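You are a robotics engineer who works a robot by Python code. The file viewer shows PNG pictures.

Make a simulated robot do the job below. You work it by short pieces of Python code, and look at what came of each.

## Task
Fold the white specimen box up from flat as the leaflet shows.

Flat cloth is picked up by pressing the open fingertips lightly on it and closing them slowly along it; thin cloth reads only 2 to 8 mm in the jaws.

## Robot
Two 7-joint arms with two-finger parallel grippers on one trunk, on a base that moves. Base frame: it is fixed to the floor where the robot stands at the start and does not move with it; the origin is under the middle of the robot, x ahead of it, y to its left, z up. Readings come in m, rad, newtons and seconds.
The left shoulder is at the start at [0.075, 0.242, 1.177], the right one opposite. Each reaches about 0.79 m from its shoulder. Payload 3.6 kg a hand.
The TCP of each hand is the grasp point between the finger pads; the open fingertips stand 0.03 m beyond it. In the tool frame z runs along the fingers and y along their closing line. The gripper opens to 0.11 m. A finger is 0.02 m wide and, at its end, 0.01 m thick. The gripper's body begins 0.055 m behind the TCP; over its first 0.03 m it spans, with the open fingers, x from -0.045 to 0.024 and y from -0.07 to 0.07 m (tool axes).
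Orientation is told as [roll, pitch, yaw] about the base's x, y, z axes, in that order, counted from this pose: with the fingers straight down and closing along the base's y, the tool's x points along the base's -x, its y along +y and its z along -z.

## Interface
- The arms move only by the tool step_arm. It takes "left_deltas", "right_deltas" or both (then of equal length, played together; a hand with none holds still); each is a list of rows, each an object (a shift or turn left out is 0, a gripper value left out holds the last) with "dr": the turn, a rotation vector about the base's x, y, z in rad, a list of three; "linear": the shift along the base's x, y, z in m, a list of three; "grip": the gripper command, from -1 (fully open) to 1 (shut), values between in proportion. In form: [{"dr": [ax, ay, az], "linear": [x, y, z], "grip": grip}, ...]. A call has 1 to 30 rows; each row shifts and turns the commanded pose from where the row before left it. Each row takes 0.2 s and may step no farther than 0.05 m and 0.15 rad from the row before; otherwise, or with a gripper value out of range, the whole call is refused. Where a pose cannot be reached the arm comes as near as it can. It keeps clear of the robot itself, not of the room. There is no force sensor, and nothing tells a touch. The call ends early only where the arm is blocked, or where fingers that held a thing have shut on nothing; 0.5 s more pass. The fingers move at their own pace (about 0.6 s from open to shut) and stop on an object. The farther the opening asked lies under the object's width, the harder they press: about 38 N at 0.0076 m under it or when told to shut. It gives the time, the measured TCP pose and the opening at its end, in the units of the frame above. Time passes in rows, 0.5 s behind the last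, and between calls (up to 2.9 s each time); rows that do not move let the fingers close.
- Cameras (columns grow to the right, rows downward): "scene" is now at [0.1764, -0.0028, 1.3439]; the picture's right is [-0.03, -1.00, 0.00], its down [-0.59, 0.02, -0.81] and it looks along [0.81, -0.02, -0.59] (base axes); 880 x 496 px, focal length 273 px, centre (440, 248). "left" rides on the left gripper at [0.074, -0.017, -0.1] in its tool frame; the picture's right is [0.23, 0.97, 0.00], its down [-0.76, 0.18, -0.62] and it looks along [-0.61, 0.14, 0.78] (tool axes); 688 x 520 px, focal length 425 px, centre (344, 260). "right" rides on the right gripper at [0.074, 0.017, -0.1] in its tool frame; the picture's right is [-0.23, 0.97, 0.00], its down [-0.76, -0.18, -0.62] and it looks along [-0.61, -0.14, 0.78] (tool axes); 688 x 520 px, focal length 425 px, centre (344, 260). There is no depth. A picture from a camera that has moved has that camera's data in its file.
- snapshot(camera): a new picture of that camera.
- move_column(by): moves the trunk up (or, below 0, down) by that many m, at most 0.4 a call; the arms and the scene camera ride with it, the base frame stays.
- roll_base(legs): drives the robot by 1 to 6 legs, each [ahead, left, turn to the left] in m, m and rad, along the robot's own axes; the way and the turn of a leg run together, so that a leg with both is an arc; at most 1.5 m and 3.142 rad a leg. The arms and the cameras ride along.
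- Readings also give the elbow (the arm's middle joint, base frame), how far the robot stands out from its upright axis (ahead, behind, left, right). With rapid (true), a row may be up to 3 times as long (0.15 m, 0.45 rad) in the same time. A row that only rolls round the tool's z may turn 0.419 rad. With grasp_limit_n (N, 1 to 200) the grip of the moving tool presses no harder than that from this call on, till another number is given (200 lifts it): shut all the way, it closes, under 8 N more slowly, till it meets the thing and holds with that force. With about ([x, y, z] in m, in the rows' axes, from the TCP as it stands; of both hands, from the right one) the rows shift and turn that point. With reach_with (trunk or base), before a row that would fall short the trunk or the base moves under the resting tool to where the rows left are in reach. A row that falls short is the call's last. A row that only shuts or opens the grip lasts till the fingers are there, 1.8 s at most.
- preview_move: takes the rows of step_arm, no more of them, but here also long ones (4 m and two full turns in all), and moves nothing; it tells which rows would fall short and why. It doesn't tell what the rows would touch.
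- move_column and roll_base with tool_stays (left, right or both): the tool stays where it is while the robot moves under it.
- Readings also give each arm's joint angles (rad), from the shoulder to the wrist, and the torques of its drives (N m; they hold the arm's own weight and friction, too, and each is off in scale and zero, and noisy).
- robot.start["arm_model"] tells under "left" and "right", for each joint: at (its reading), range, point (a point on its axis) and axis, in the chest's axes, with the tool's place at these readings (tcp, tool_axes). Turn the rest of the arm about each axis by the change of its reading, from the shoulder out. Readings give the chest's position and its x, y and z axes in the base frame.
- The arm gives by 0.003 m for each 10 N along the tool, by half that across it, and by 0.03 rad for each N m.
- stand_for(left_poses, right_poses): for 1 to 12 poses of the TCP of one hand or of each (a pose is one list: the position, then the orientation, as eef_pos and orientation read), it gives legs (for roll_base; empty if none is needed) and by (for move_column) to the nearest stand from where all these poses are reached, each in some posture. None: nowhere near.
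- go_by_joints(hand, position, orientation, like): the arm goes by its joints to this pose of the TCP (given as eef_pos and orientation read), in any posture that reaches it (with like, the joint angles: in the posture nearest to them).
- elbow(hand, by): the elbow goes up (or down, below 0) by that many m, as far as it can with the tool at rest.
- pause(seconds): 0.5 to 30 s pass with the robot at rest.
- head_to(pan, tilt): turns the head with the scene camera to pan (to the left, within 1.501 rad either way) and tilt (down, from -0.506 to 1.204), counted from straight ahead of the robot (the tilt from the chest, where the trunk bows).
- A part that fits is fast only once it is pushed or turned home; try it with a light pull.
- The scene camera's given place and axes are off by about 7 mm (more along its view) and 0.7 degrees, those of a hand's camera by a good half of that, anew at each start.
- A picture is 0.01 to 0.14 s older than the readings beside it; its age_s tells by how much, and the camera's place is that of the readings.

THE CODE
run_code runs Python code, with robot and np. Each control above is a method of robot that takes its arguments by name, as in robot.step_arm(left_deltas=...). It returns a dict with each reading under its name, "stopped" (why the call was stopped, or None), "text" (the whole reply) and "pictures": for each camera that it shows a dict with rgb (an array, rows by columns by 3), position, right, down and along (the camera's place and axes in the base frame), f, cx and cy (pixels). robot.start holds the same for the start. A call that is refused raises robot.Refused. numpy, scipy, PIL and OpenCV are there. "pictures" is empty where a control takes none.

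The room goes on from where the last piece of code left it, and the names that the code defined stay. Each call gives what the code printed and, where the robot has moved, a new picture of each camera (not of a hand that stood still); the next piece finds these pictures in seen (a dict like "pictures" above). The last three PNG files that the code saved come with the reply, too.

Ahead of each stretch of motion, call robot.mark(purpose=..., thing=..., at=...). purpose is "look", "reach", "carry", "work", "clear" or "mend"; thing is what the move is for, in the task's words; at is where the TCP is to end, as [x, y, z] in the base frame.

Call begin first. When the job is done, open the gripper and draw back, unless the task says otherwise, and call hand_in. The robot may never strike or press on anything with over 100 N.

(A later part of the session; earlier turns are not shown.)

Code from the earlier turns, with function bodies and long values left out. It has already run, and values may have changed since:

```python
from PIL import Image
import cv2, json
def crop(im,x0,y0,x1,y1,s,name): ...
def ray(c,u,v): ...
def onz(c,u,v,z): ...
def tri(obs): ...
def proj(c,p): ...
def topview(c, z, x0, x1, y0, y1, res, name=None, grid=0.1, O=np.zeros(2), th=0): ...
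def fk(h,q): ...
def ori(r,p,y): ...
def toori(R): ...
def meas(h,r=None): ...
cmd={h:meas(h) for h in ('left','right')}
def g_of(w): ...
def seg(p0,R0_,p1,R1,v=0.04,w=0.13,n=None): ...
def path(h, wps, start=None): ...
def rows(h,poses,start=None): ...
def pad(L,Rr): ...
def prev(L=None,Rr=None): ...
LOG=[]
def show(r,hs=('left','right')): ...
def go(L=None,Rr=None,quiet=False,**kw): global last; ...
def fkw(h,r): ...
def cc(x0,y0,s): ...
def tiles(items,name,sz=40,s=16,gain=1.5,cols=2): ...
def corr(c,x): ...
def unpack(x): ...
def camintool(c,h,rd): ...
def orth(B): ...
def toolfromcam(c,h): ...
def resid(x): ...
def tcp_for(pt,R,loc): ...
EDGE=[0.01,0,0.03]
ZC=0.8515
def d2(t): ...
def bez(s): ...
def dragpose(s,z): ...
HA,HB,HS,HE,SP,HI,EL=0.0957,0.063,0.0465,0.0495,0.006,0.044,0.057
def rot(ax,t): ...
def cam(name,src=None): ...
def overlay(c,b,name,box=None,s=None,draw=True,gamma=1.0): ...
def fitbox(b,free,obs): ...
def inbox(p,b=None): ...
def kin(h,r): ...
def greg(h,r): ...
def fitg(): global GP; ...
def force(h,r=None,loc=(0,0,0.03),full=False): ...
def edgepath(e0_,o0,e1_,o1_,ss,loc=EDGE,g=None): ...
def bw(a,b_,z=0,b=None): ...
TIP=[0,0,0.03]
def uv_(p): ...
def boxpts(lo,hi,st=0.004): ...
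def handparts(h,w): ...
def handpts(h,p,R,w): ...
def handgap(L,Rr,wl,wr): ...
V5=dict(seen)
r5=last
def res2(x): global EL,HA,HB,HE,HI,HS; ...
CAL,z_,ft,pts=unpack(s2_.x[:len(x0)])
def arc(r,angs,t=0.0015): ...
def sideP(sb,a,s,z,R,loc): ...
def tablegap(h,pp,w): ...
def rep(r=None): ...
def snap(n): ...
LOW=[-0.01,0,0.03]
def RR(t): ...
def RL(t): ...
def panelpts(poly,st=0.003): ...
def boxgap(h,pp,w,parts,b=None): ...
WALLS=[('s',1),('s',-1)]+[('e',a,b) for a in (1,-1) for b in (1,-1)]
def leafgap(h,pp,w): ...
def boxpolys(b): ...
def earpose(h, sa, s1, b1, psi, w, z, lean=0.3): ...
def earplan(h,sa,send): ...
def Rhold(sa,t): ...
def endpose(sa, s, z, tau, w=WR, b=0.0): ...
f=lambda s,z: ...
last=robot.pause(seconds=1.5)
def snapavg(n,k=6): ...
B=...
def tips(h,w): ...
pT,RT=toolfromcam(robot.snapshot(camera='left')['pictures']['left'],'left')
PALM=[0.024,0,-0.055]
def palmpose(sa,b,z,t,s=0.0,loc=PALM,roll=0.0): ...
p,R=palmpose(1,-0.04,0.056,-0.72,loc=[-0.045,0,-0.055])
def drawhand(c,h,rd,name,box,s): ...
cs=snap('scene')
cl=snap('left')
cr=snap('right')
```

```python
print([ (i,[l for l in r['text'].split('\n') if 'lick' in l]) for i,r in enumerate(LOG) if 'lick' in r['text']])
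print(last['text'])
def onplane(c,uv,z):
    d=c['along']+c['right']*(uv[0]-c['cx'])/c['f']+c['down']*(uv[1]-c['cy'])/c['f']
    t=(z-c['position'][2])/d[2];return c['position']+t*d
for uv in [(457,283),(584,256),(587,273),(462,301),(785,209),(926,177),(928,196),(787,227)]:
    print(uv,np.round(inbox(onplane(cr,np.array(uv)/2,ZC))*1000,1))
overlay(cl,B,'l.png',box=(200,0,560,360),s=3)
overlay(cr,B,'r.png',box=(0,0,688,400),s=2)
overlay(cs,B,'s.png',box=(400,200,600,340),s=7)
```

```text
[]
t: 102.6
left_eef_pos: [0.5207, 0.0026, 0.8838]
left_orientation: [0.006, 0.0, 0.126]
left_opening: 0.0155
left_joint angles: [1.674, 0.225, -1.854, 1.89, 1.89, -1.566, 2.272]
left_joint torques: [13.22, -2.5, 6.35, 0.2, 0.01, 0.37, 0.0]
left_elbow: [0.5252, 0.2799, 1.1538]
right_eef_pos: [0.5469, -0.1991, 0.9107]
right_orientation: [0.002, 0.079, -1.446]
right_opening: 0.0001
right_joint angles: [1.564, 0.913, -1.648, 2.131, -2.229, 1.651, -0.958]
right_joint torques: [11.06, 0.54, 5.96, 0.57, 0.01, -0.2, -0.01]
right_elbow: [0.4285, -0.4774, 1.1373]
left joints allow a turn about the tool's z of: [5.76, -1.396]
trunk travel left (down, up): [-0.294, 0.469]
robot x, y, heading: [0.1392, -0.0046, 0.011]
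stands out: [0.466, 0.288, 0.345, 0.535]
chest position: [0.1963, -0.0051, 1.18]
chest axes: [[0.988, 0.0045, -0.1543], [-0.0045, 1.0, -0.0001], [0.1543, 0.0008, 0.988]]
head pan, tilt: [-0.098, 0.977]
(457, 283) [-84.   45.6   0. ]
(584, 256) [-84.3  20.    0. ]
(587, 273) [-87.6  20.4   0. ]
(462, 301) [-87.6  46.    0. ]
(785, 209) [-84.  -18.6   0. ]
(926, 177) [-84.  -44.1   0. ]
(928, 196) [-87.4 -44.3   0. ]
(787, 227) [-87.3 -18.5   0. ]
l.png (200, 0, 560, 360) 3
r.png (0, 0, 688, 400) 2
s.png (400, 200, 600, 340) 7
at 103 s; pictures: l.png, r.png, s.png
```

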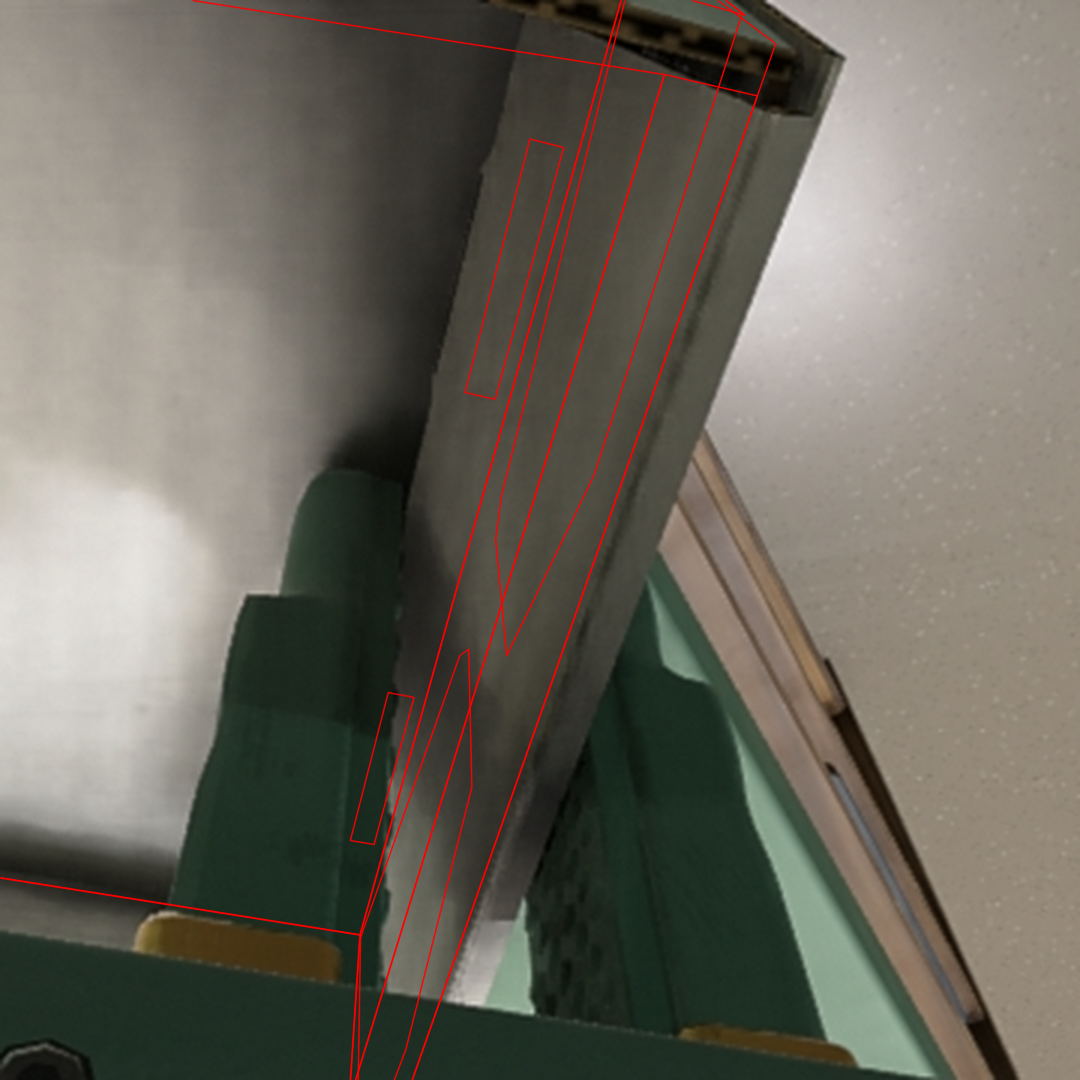

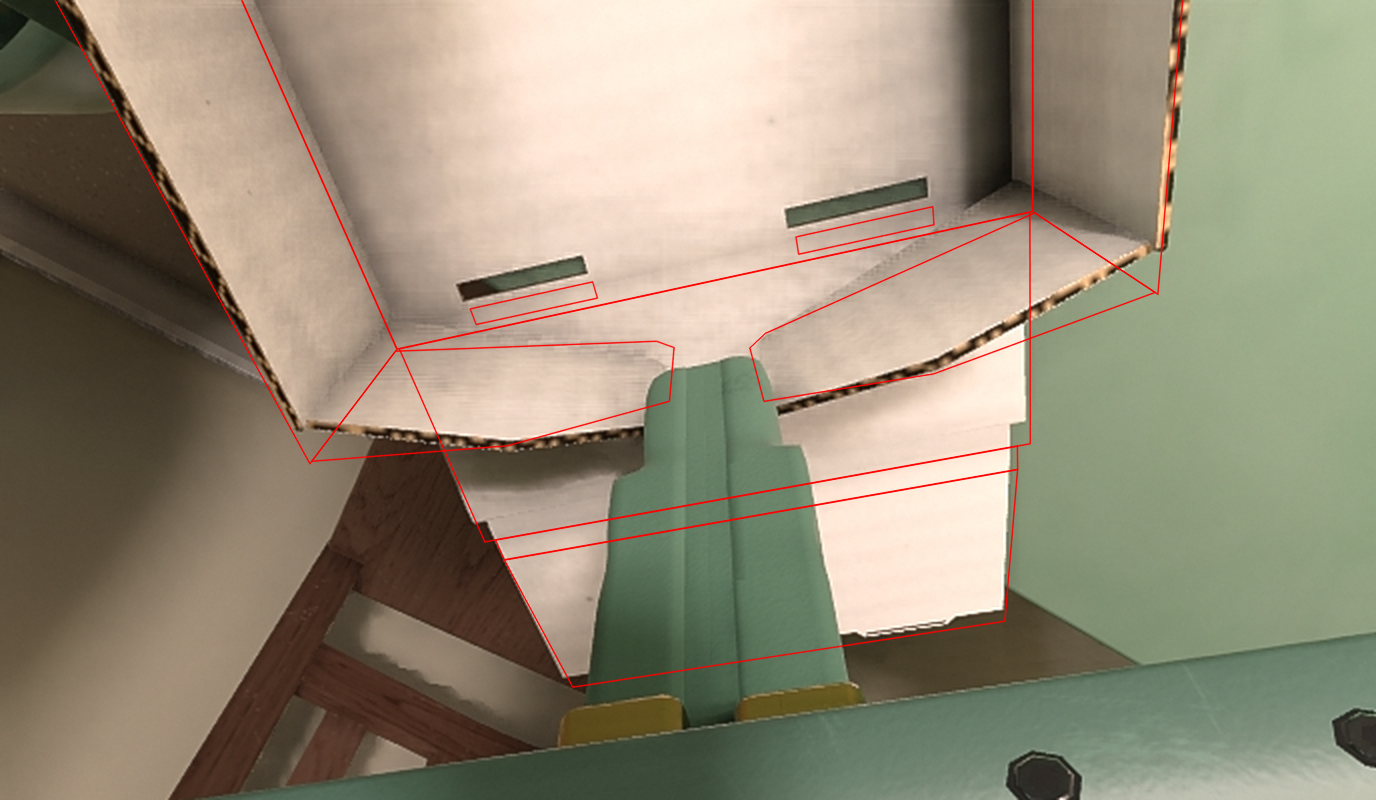

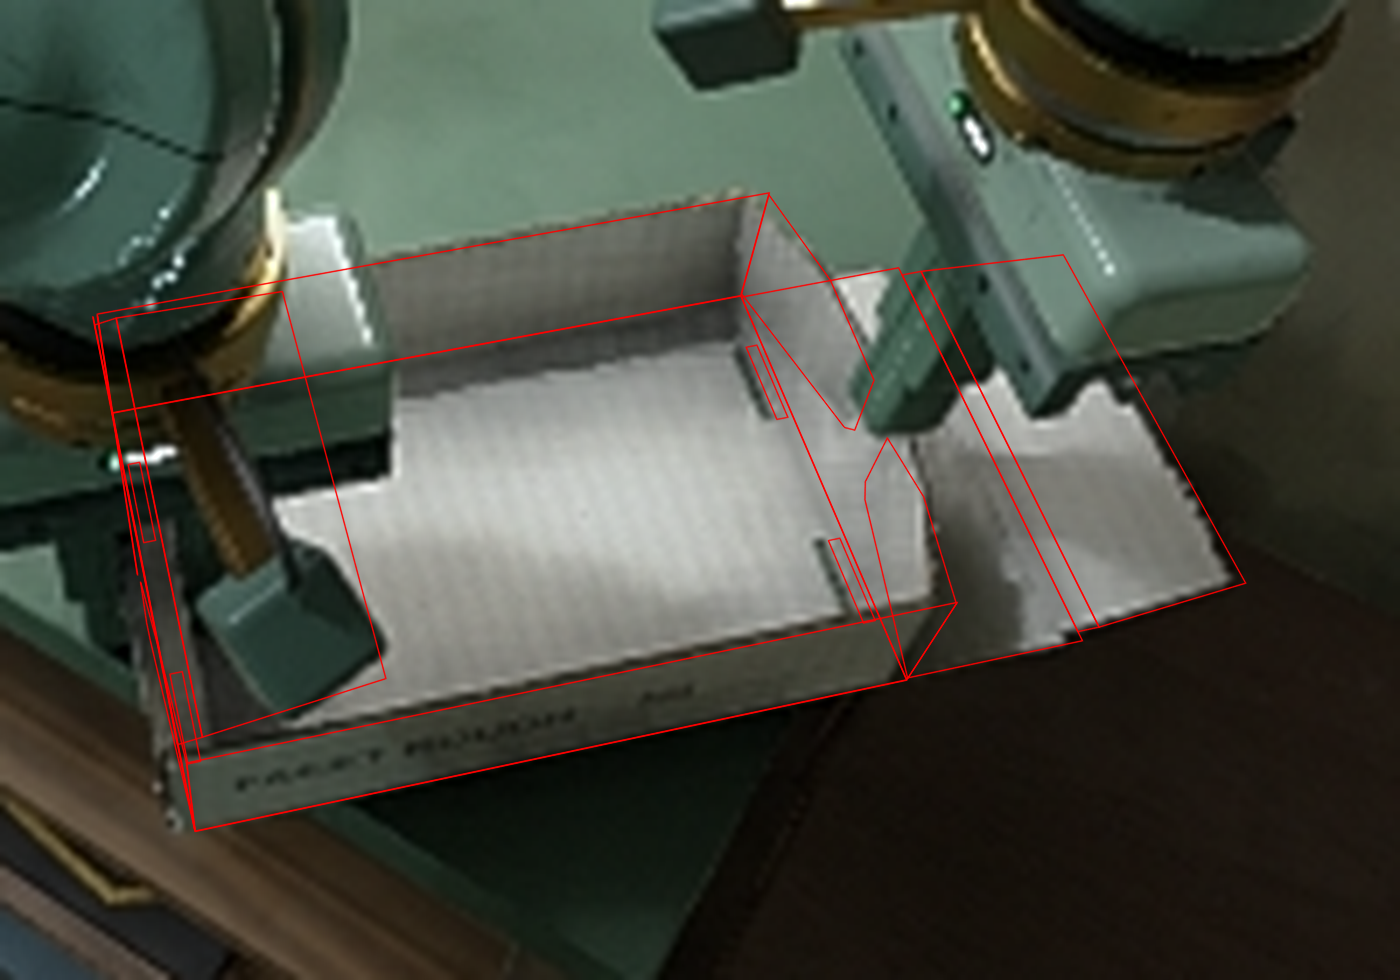

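```python
print(TIP,EDGE,LOW,WALLS)
B0=dict(B)
q=bw(0.0045,0.0003,0,B0);B['x'],B['y']=float(q[0]),float(q[1])
B['i',1]=1.6;B['p',1]=1.3
Lp=(tcp_for(bw(HA+0.0005,0,0.003),cmd['left'][1],TIP),cmd['left'][1])
print(inbox(cmd['left'][0]),inbox(Lp[0]))
def toppose(sa,z,t,s=0.004,b=0.0):
    # other hand's lower fingertip corner over end wall sa
    R=Rhold(-sa,t);return tcp_for(bw(sa*(HA+s),b,z),R,LOW),R
for t in (1.15,1.25,1.35):
  for w in (0.05,0.07,0.09):
    pp=[(*toppose(1,z,t),None) for z in (0.056,0.047)]
    print(t,w,handgap([(*Lp,None)],pp,0.007,w),boxgap('right',pp,w,[('s',1),('s',-1),('e',-1,1),('e',-1,-1)]))
for t in (1.15,1.25,1.35):
    pp=path('right',[(cmd['right'][0]+[0,0,0.03],cmd['right'][1]),(*toppose(1,0.06,t,s=-0.05),),(*toppose(1,0.055,t),),(*toppose(1,0.042,t),)])
    prev(None,pp)
```

```text
[0, 0, 0.03] [0.01, 0, 0.03] [-0.01, 0, 0.03] [('s', 1), ('s', -1), ('e', 1, 1), ('e', 1, -1), ('e', -1, 1), ('e', -1, -1)]
[ 0.0898 -0.0003  0.033 ] [0.0948 0.     0.033 ]
1.15 0.05 [1 1] [13  5]
1.15 0.07 [0 1] [13  5]
1.15 0.09 [0 0] [13  4]
1.25 0.05 [1 1] [5 3]
1.25 0.07 [1 1] [5 3]
1.25 0.09 [1 1] [4 1]
1.35 0.05 [1 6] [3 3]
1.35 0.07 [1 6] [3 3]
1.35 0.09 [1 6] [1 1]
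every row is in reach
every row is in reach
every row is in reach
at 103 s; pictures: scene
```

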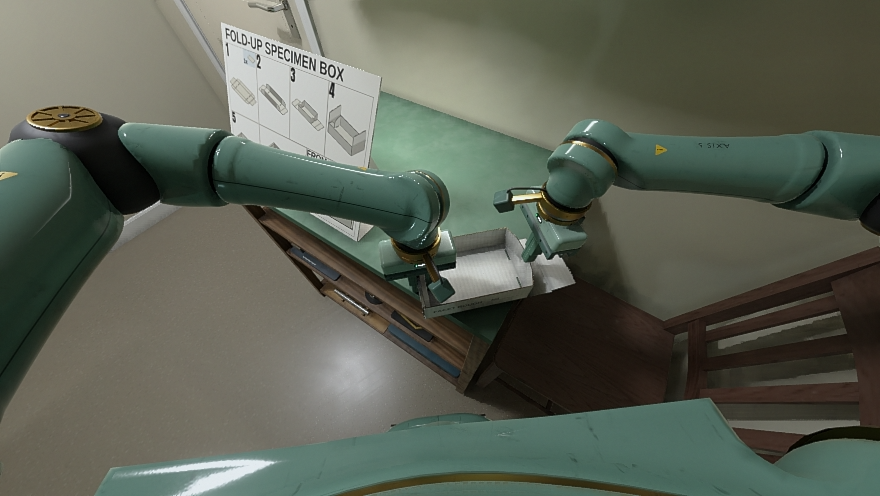

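```python
for b in (0.025,0.03,0.035,0.04,0.047): print(b,uv_(bw(HA,b)).round(4))
def arc(h,end,loc,n,g=None,start=None):
    p0,R0_=start or cmd[h];p1,R1=end;loc=np.array(loc,float)
    return [(c-R@loc,R,g) for c,R in seg(p0+R0_@loc,R0_,p1+R1@loc,R1,n=n)]
E1=palmpose(1,0.03,0.057,0.94,s=-0.004)
pp=arc('left',E1,[0,0,-0.014],9)
for p,R,_ in pp: print(np.round(inbox(p+R@EDGE)*1000,1),np.round(inbox(p+R@LOW)*1000,1),np.round(inbox(p+R@[0,0,-0.014])*1000,1),np.round(inbox(p+R@PALM)*1000,1))
print(handgap(pp,None,0.0155,0.0),boxgap('left',pp,0.0155,[('s',1),('s',-1)]),tablegap('left',pp,0.0155))
pq=pp+[(*palmpose(1,0.03,0.041,0.94),None)]
print(boxgap('left',pq[-1:],0.007,[('s',1),('s',-1)]),tablegap('left',pq[-1:],0.007))
prev(pq)
```

```text
0.025 [-0.0007  0.1398]
0.03 [-0.0042  0.1363]
0.035 [-0.0078  0.1327]
0.04 [-0.0113  0.1292]
0.047 [-0.0162  0.1242]
[89.9  3.2  2.8] [ 89.9 -16.7   4.9] [89.9 -2.2 47.6] [89.9 26.  85.9]
[89.9 -3.4  3. ] [ 89.9 -23.    7.2] [89.9 -4.1 48.2] [89.9 27.9 83.3]
[ 90.  -10.    3.8] [ 90. -29.  10.] [90.  -6.  48.7] [90.  29.5 80.3]
[ 90.  -16.6   5. ] [ 90.  -34.8  13.2] [90.  -7.8 49.3] [90.  30.7 77. ]
[ 90.1 -23.    6.8] [ 90.1 -40.3  16.7] [90.1 -9.7 49.9] [90.1 31.5 73.5]
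[ 90.1 -29.3   9. ] [ 90.1 -45.5  20.7] [ 90.1 -11.6  50.5] [90.1 31.9 69.6]
[ 90.2 -35.4  11.6] [ 90.2 -50.3  25. ] [ 90.2 -13.5  51. ] [90.2 31.7 65.5]
[ 90.2 -41.3  14.7] [ 90.2 -54.7  29.5] [ 90.2 -15.4  51.6] [90.2 31.1 61.3]
[ 90.3 -46.9  18.2] [ 90.3 -58.7  34.3] [ 90.3 -17.3  52.2] [90.3 30.  57. ]
[54 52 50 48 48 50 54 59 64] [46 40 34 29 23 18 14 10  6] [ 5  5  6  7  9 11 13 16 20]
[5] [4]
every row is in reach
at 103 s; pictures: scene
```

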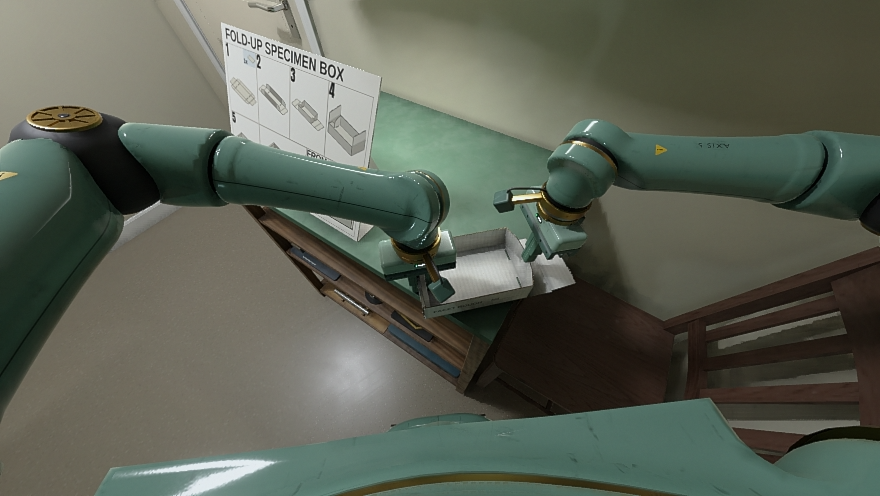

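```python
robot.mark(purpose='work',thing='left end wall of the specimen box: press its top down',at=E1[0].round(4).tolist())
r=go(pp);rep()
cs=snap('scene');cl=snap('left');cr=snap('right')
overlay(cl,B,'l.png',box=(0,0,688,400),s=2)
overlay(cr,B,'r.png',box=(0,0,688,400),s=2)
overlay(cs,B,'s.png',box=(400,200,600,340),s=7)
```

```text
t 104.9 stopped None
left [0.5481 0.0093 0.8956] [0.0, -0.932, 0.125] open 0.0155 err mm [-0.8  1.2  0.2] rot [-0.001  0.008 -0.   ]
   q [1.239, 0.173, -1.794, 2.096, 1.236, -2.63, 3.0] tq [10.9, -3.06, 4.86, 2.83, -0.66, -0.71, 0.07] elb [0.4867, 0.2652, 1.0254]
left fk-cmd [-1.   0.7  0.1] F [ 4.1 -1.6 -2.8] edge in box [ 91.1 -45.8  18.1]
right fk-cmd [ 0.2 -0.9  0. ] F [ 1.2 -0.3 -1.7] edge in box [-103.1   -0.3   29.8]
l.png (0, 0, 688, 400) 2
r.png (0, 0, 688, 400) 2
s.png (400, 200, 600, 340) 7
at 105 s; pictures: scene, left, l.png, r.png, s.png
```

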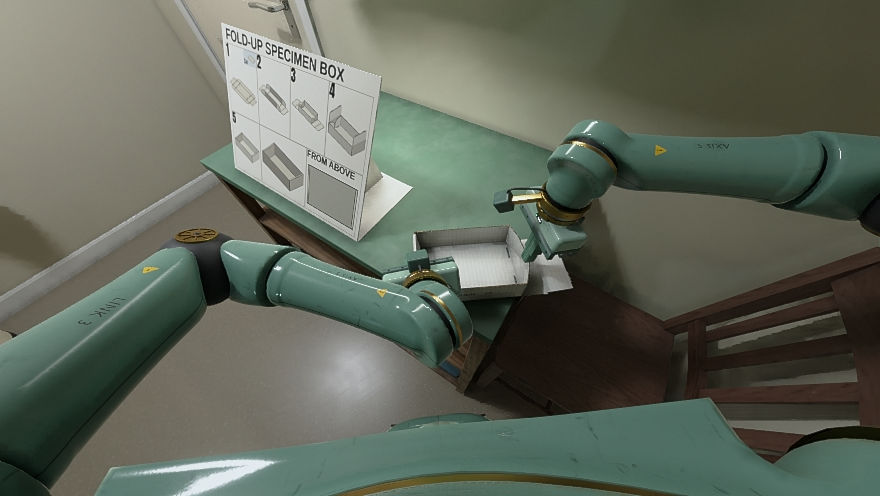

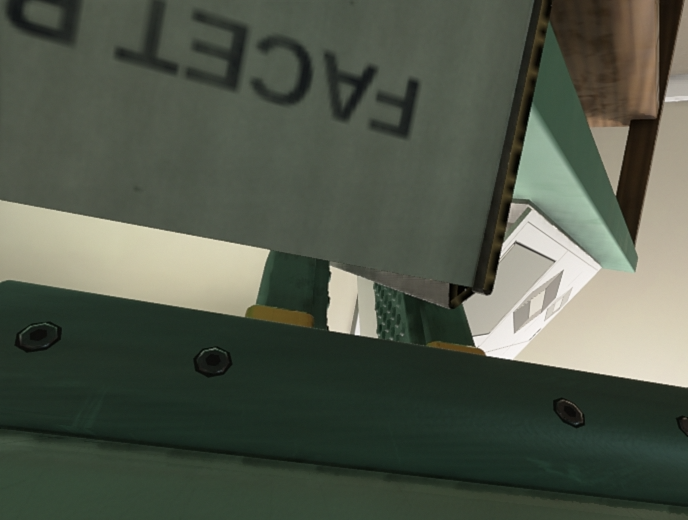

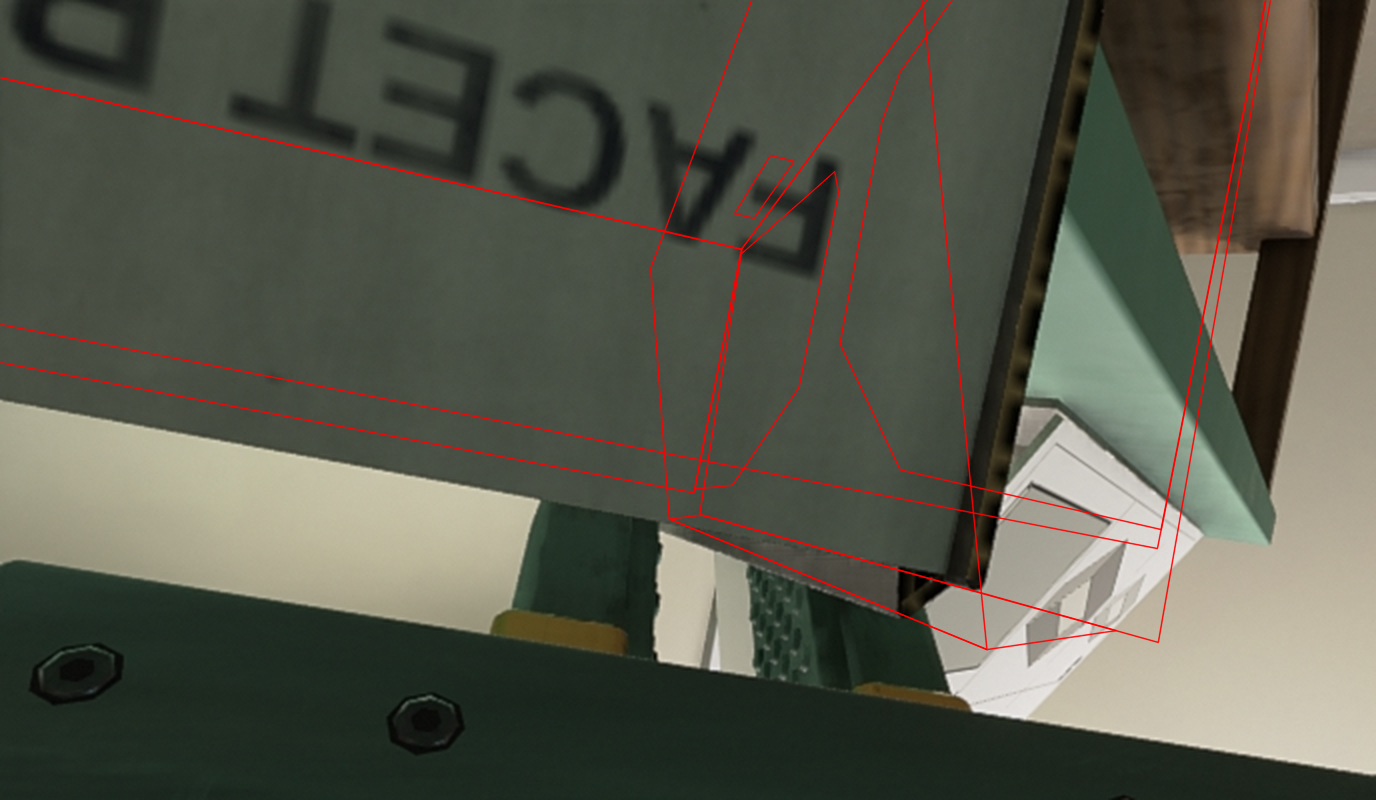

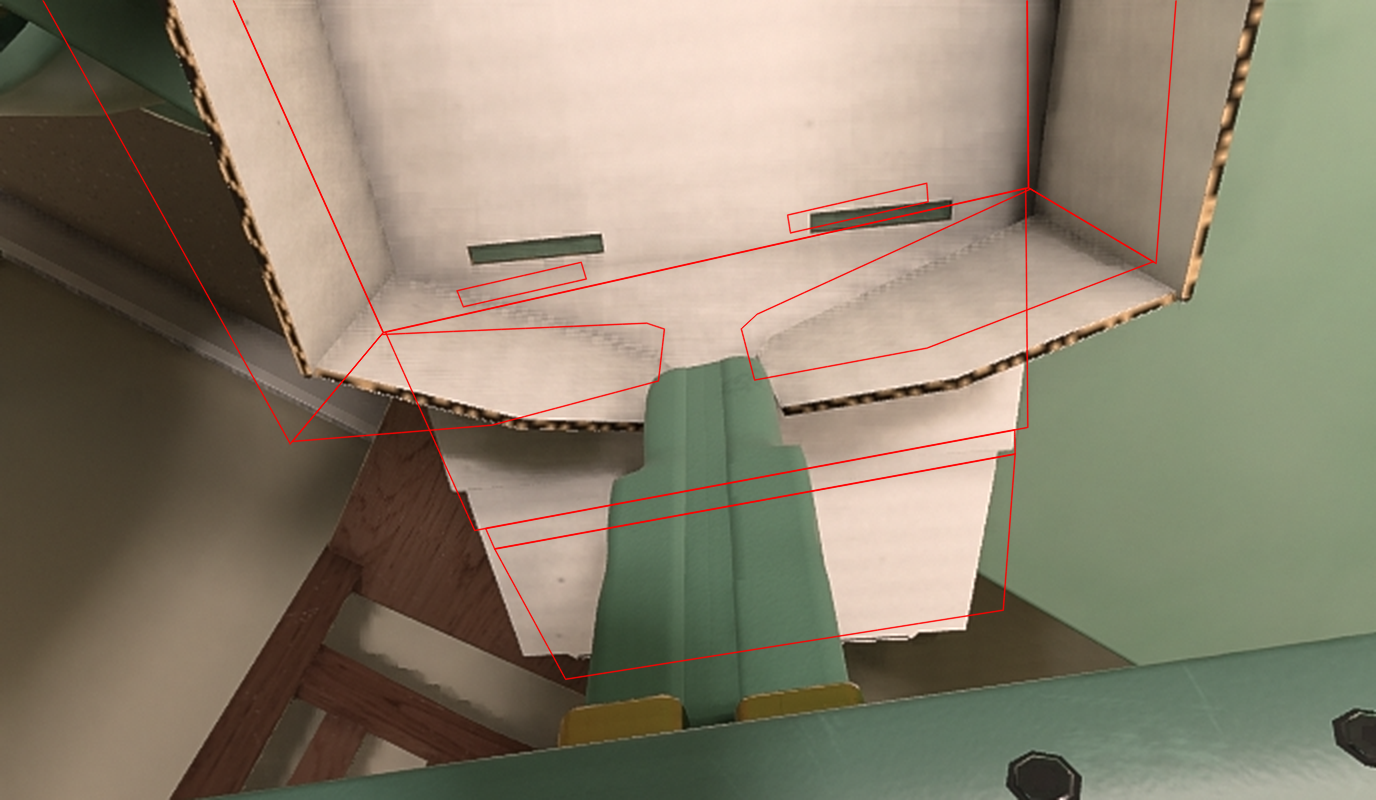

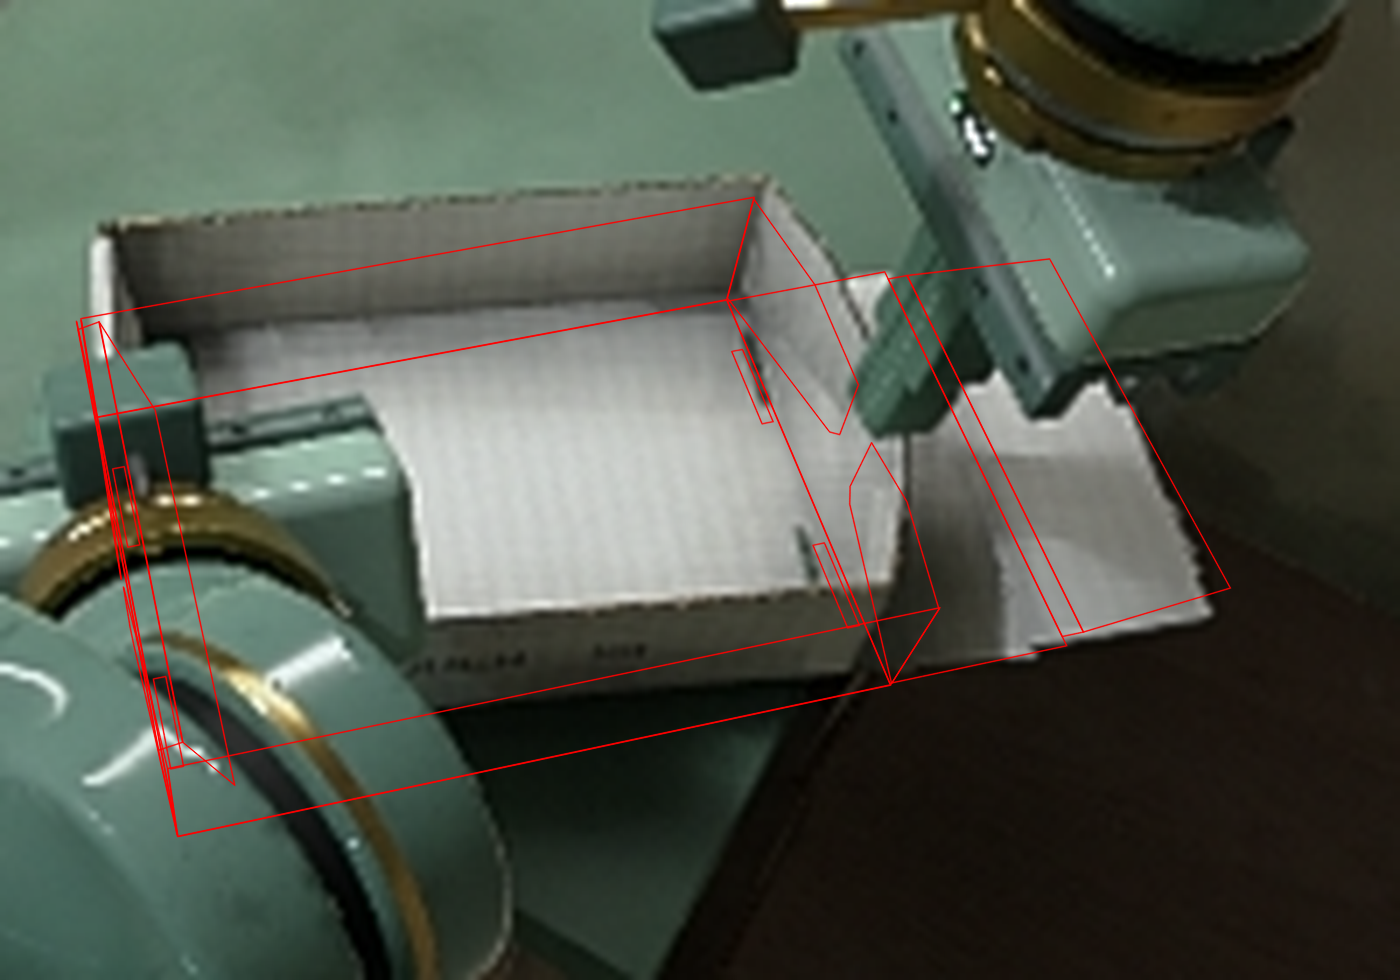

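```python
pl=boxpolys(B)
for k in [('s',1),('s',-1),('w',1),('slot',-1,1),('slot',-1,-1),('e',1,1)]: print(k,np.round(inbox(pl[k])*1000,1).tolist())
overlay(cl,B,'l.png',box=(300,200,540,360),s=6,draw=False,gamma=0.6)
overlay(cs,B,'s.png',box=(400,215,470,270),s=16,draw=False)
```

```text
('s', 1) [[94.3, 62.7, 0.0], [94.3, 62.8, 45.8], [-94.3, 62.8, 45.8], [-94.3, 62.7, 0.0]]
('s', -1) [[94.3, -62.7, 0.0], [94.3, -65.4, 45.7], [-94.3, -65.4, 45.7], [-94.3, -62.7, 0.0]]
('w', 1) [[94.3, 62.2, 0.0], [95.6, 62.2, 49.5], [95.6, -62.2, 49.5], [94.3, -62.2, 0.0]]
('slot', -1, 1) [[-89.5, 19.8, 0.0], [-89.5, 45.0, 0.0], [-92.8, 45.0, 0.0], [-92.8, 19.8, 0.0]]
('slot', -1, -1) [[-89.5, -19.8, 0.0], [-89.5, -45.0, 0.0], [-92.8, -45.0, 0.0], [-92.8, -19.8, 0.0]]
('e', 1, 1) [[94.3, 62.7, 1.0], [96.2, 9.7, 1.1], [96.3, 6.1, 4.6], [96.3, 6.2, 28.1], [95.4, 31.8, 42.1], [94.3, 62.8, 45.0]]
l.png (300, 200, 540, 360) 6
s.png (400, 215, 470, 270) 16
at 105 s; pictures: l.png, s.png
```

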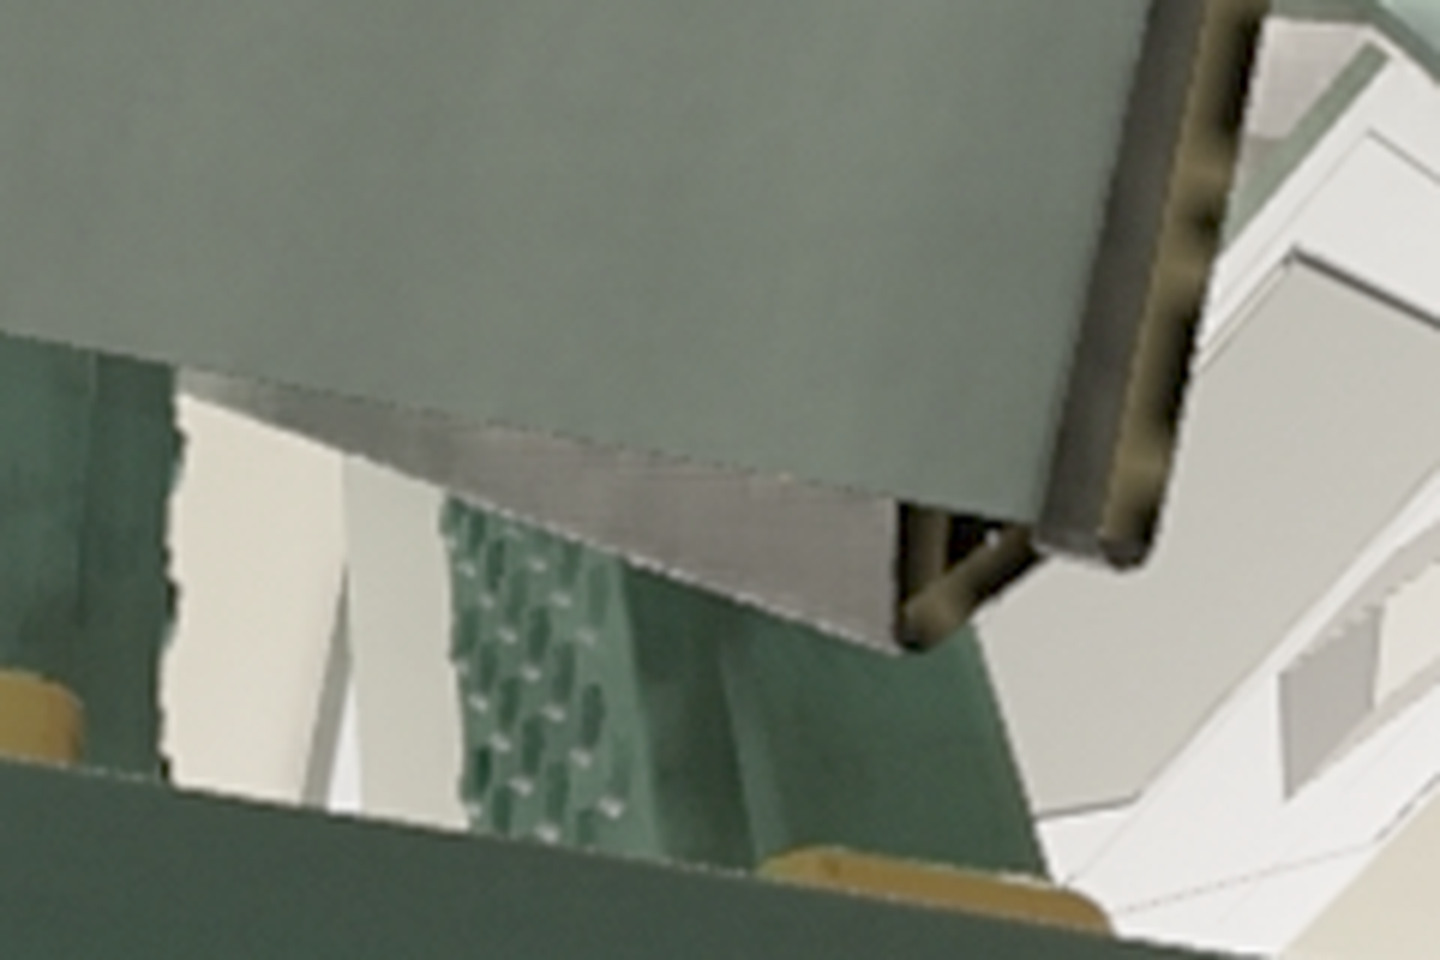

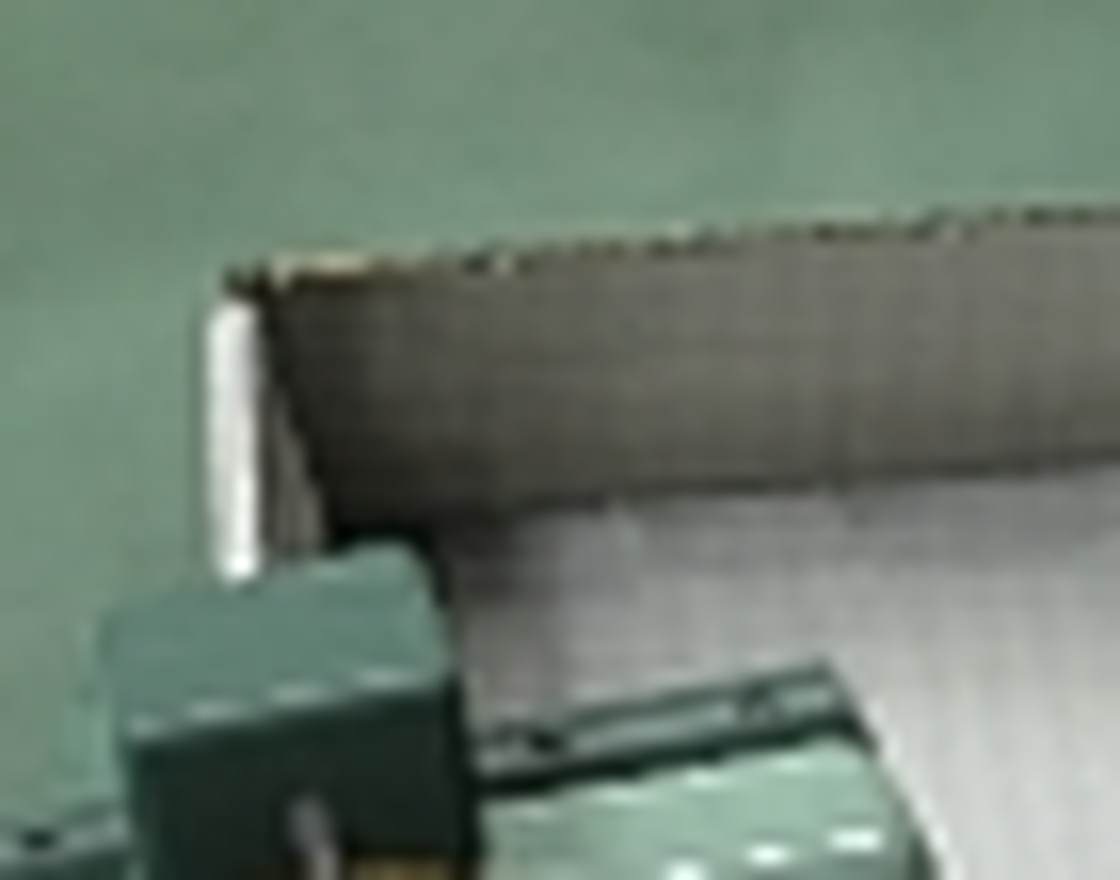

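```python
f2=cc(0,0,2);f7=cc(400,200,7);f6=cc(300,200,6);f16=cc(400,215,16)
obs=[(cr,('slot',-1,1),1,f2(468,246)),(cr,('slot',-1,1),0,f2(601,233)),(cr,('slot',-1,1),3,f2(604,251)),(cr,('slot',-1,1),2,f2(472,265)),
(cr,('slot',-1,-1),0,f2(811,213)),(cr,('slot',-1,-1),1,f2(952,199)),(cr,('slot',-1,-1),2,f2(952,219)),(cr,('slot',-1,-1),3,f2(811,233)),
(cr,('s',1),2,f2(312,370)),(cr,('s',-1),2,f2(1180,292)),
(cs,('s',-1),1,f16(245,290)),(cs,('s',-1),2,f7(763,181)),(cs,('s',1),2,f7(895,580)),
(cl,('s',1),1,f6(1025,522))]
Bf=fitbox(B,['x','y','z','th','rx','ry',('s',1),('s',-1)],obs)
Bg=fitbox(B,['x','y','th',('s',1),('s',-1)],obs)
for b_ in (Bf,Bg):
    p,R=meas('left');print(np.round(inbox(p+R@PALM,b_)*1000,1),np.round(inbox(p+R@EDGE,b_)*1000,1),np.round(inbox(boxpolys(b_)['floor'],b_)*1000,1).tolist())
overlay(cl,Bf,'l.png',box=(0,0,688,400),s=2)
overlay(cr,Bf,'r.png',box=(0,0,688,400),s=2)
overlay(cs,Bf,'s.png',box=(400,200,600,340),s=7)
```

```text
{'x': 0.5494, 'y': -0.0815, 'z': 0.8516, 'th': 1.5537, 'rx': np.float64(3.3), 'ry': np.float64(-0.0), ('s', 1): np.float64(92.8), ('s', -1): np.float64(87.9)} res [-1.3 -0.6 -0.1 -0.7 -0.4 -0.8 -1.3 -1.3  1.8 -1.2 -0.4 -0.9 -1.1 -1.7
  1.8 -2.1 -0.8  5.   0.3  2.3 -1.5 -0.7  0.9  0.7 -1.2 -1.1 -0.7 -1.3]
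{'x': 0.5488, 'y': -0.0818, 'th': 1.5589, ('s', 1): np.float64(95.1), ('s', -1): np.float64(86.5)} res [  0.   -1.4  -0.2  -0.6  -0.4  -0.8   0.   -2.1   1.7   0.    1.    0.9
   0.3   0.3   1.7  -0.8   1.    1.8   0.7   7.   -1.7  -0.8   1.4   0.2
  -1.3   0.4   7.6 -22.4]
[82.5 60.8 57.6] [ 93.4 -15.   18.2] [[94.3, 62.6, 3.8], [-94.3, 62.6, 3.7], [-94.3, -62.6, -3.6], [94.3, -62.6, -3.5]]
[83.1 59.7 57.6] [ 93.6 -16.2  18.2] [[94.3, 62.7, 0.0], [-94.3, 62.7, 0.0], [-94.3, -62.7, 0.0], [94.3, -62.7, 0.0]]
l.png (0, 0, 688, 400) 2
r.png (0, 0, 688, 400) 2
s.png (400, 200, 600, 340) 7
at 105 s; pictures: l.png, r.png, s.png
```

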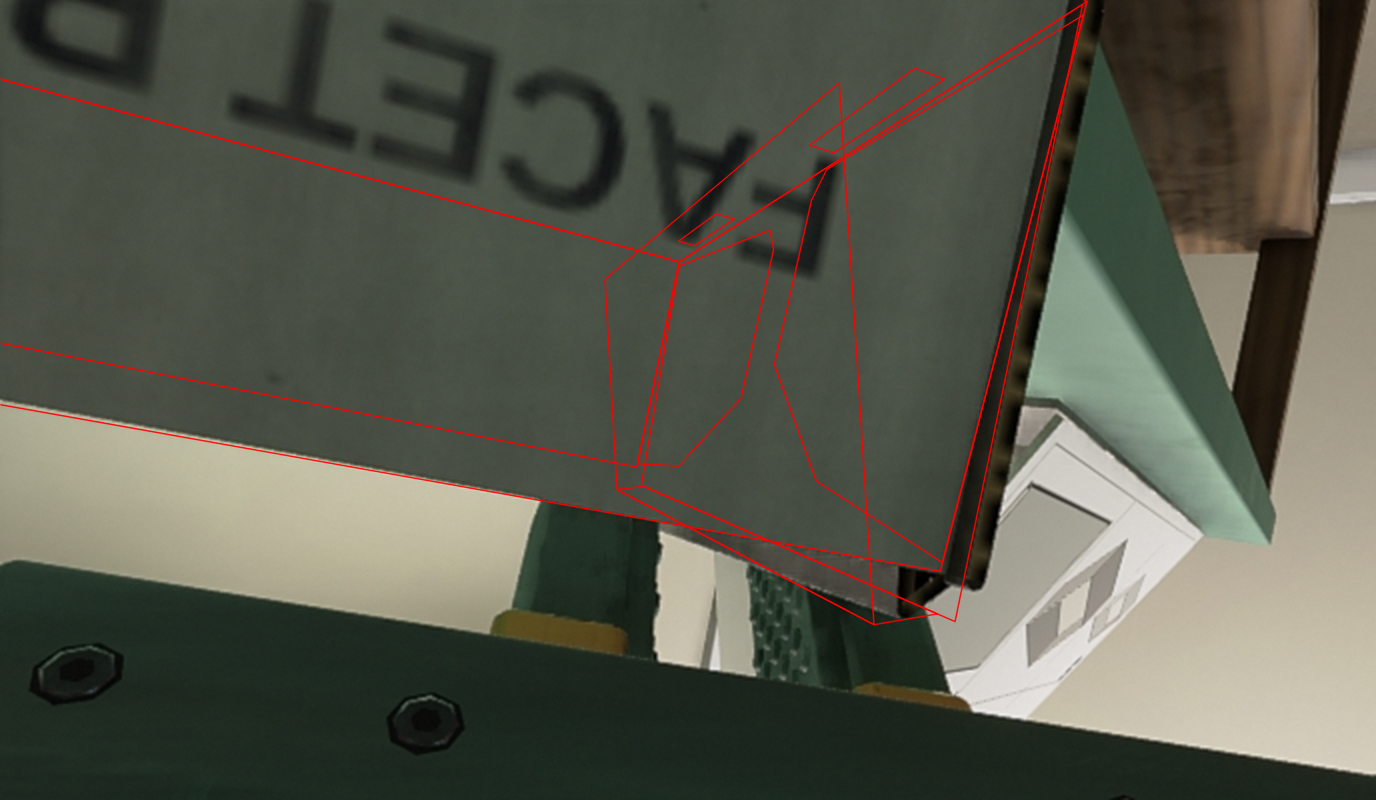

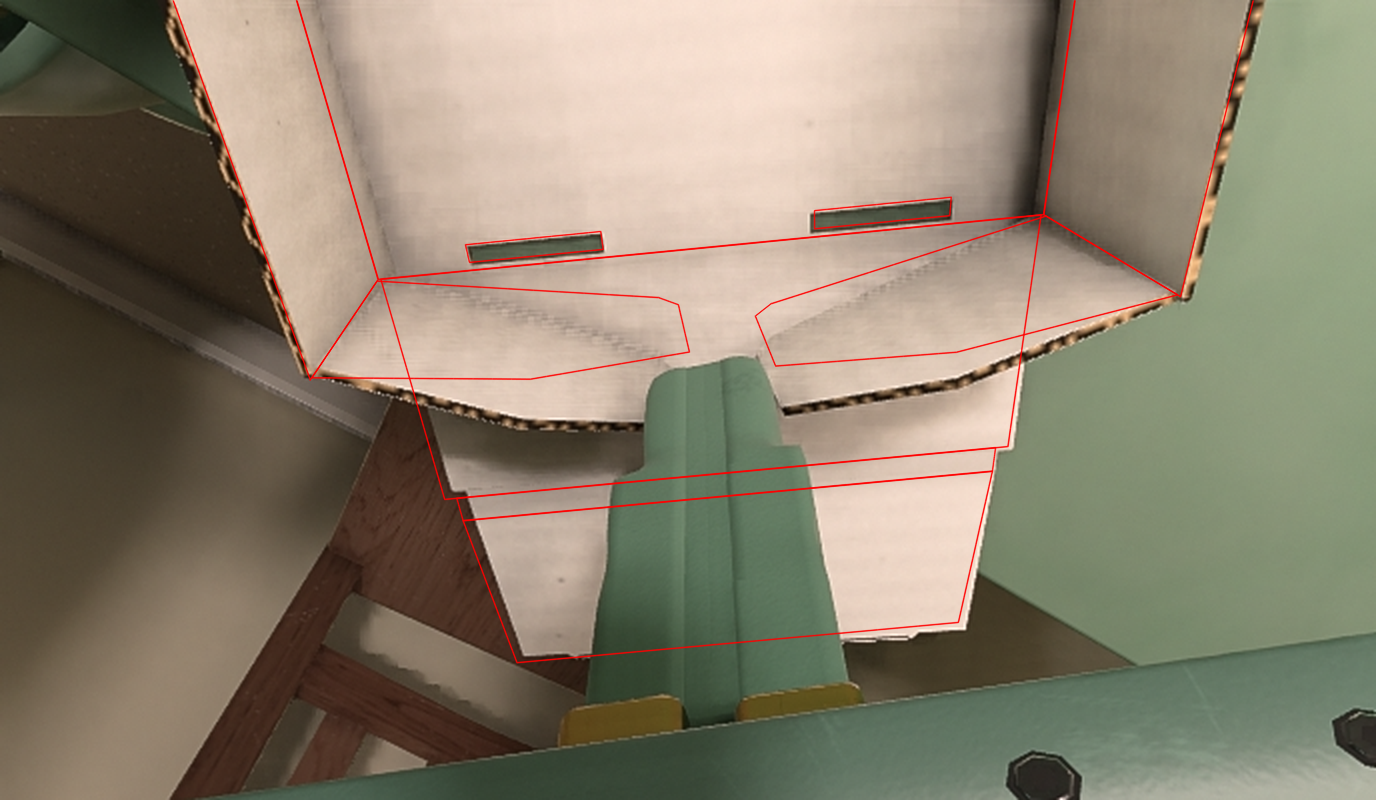

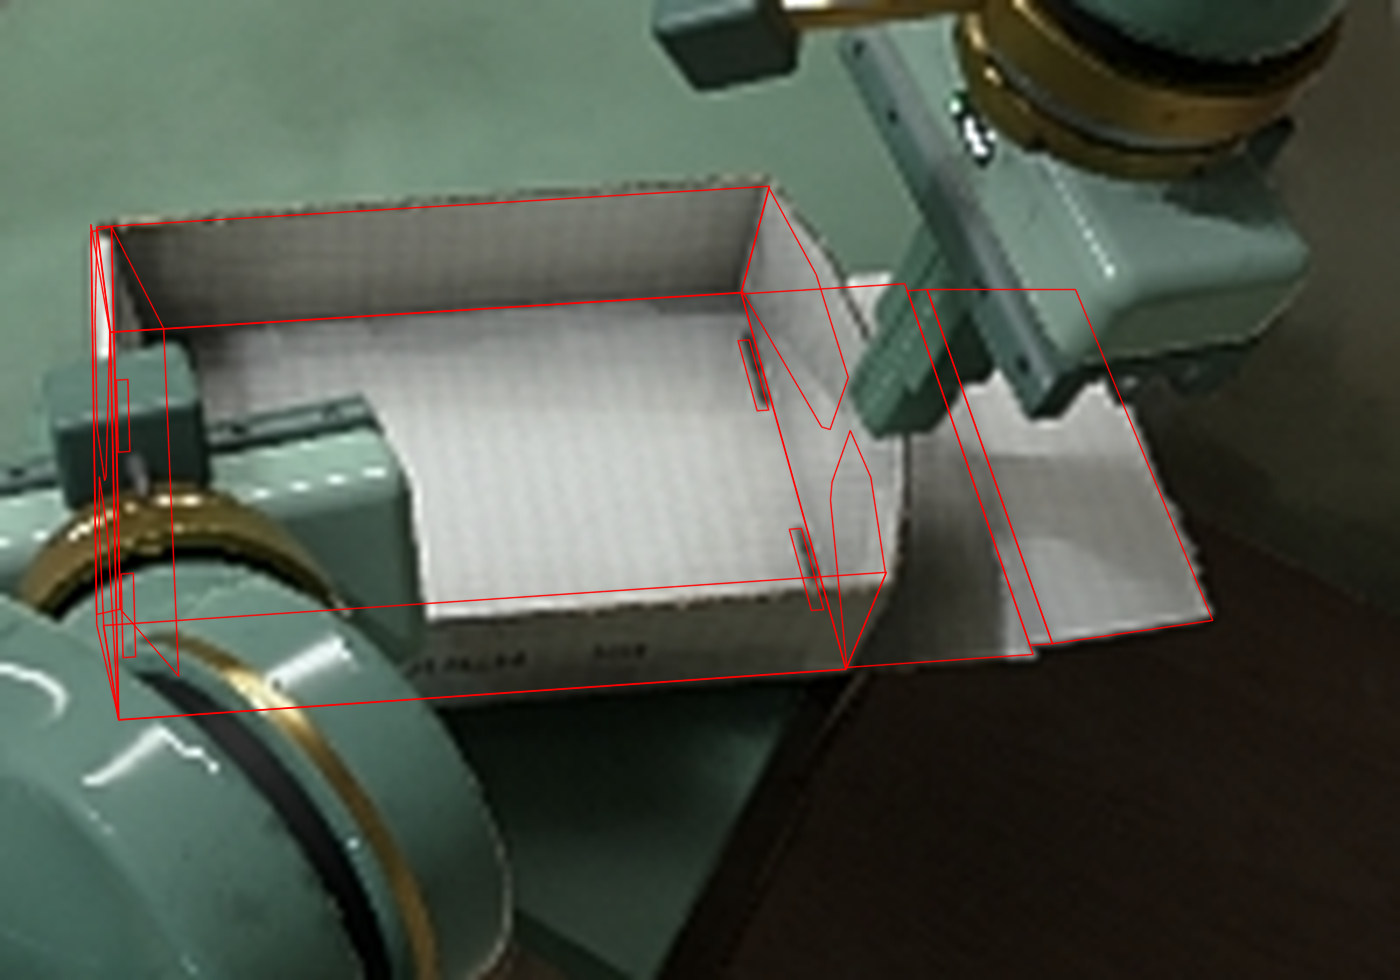

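```python
B.update(x=0.549,y=-0.0825,th=1.557)
E2=palmpose(1,0.049,0.0525,0.86,s=-0.005)
pp=arc('left',E2,[0,0,-0.014],4)
for p,R,_ in pp: print(np.round(inbox(p+R@EDGE)*1000,1),np.round(inbox(p+R@[0.01,0,-0.02])*1000,1),np.round(inbox(p+R@PALM)*1000,1))
print(handgap(pp,None,0.0155,0.0),boxgap('left',pp,0.0155,[('s',1),('s',-1)]),tablegap('left',pp,0.0155),uv_(bw(HA,0.049)))
r=prev(pp)
if 'every row' in r['text']:
    robot.mark(purpose='work',thing='left end wall of the specimen box: press its top down',at=E2[0].round(4).tolist())
    r=go(pp);rep()
    cs=snap('scene');cl=snap('left');cr=snap('right')
    overlay(cl,B,'l.png',box=(0,0,688,400),s=2,gamma=0.7)
    overlay(cr,B,'r.png',box=(0,0,688,400),s=2)
    overlay(cs,B,'s.png',box=(400,200,600,340),s=7)
```

```text
[ 92.1 -18.8  15.5] [88.  20.7 45.8] [84.2 56.9 55.9]
[ 91.2 -20.8  12.9] [88.4 18.3 44. ] [85.9 54.3 54.8]
[ 90.2 -22.7  10.3] [88.9 15.8 42.1] [87.6 51.7 53.6]
[ 89.3 -24.6   7.7] [89.3 13.3 40.3] [89.3 49.  52.5]
[64 65 66 66] [11 12 14 14] [17 15 12  9] [-0.0003  0.1492]
every row is in reach
t 106.2 stopped None
left [0.5586 0.0057 0.8863] [0.002, -0.863, -0.016] open 0.0151 err mm [ 0. -1. -0.] rot [ 0.001 -0.003 -0.001]
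   q [1.319, 0.23, -1.838, 2.114, 1.038, -2.246, 2.684] tq [11.13, -2.13, 4.81, 2.57, -0.47, -0.52, 0.03] elb [0.4963, 0.2826, 1.0455]
left fk-cmd [-1.1 -1.6 -0.2] F [ 3.6 -2.  -1.6] edge in box [ 87.6 -23.6   7.5]
right fk-cmd [ 2.  -1.1 -0. ] F [ 1.3  0.2 -1.6] edge in box [-105.     0.7   29.8]
l.png (0, 0, 688, 400) 2
r.png (0, 0, 688, 400) 2
s.png (400, 200, 600, 340) 7
at 106 s; pictures: scene, left, l.png, r.png, s.png
```

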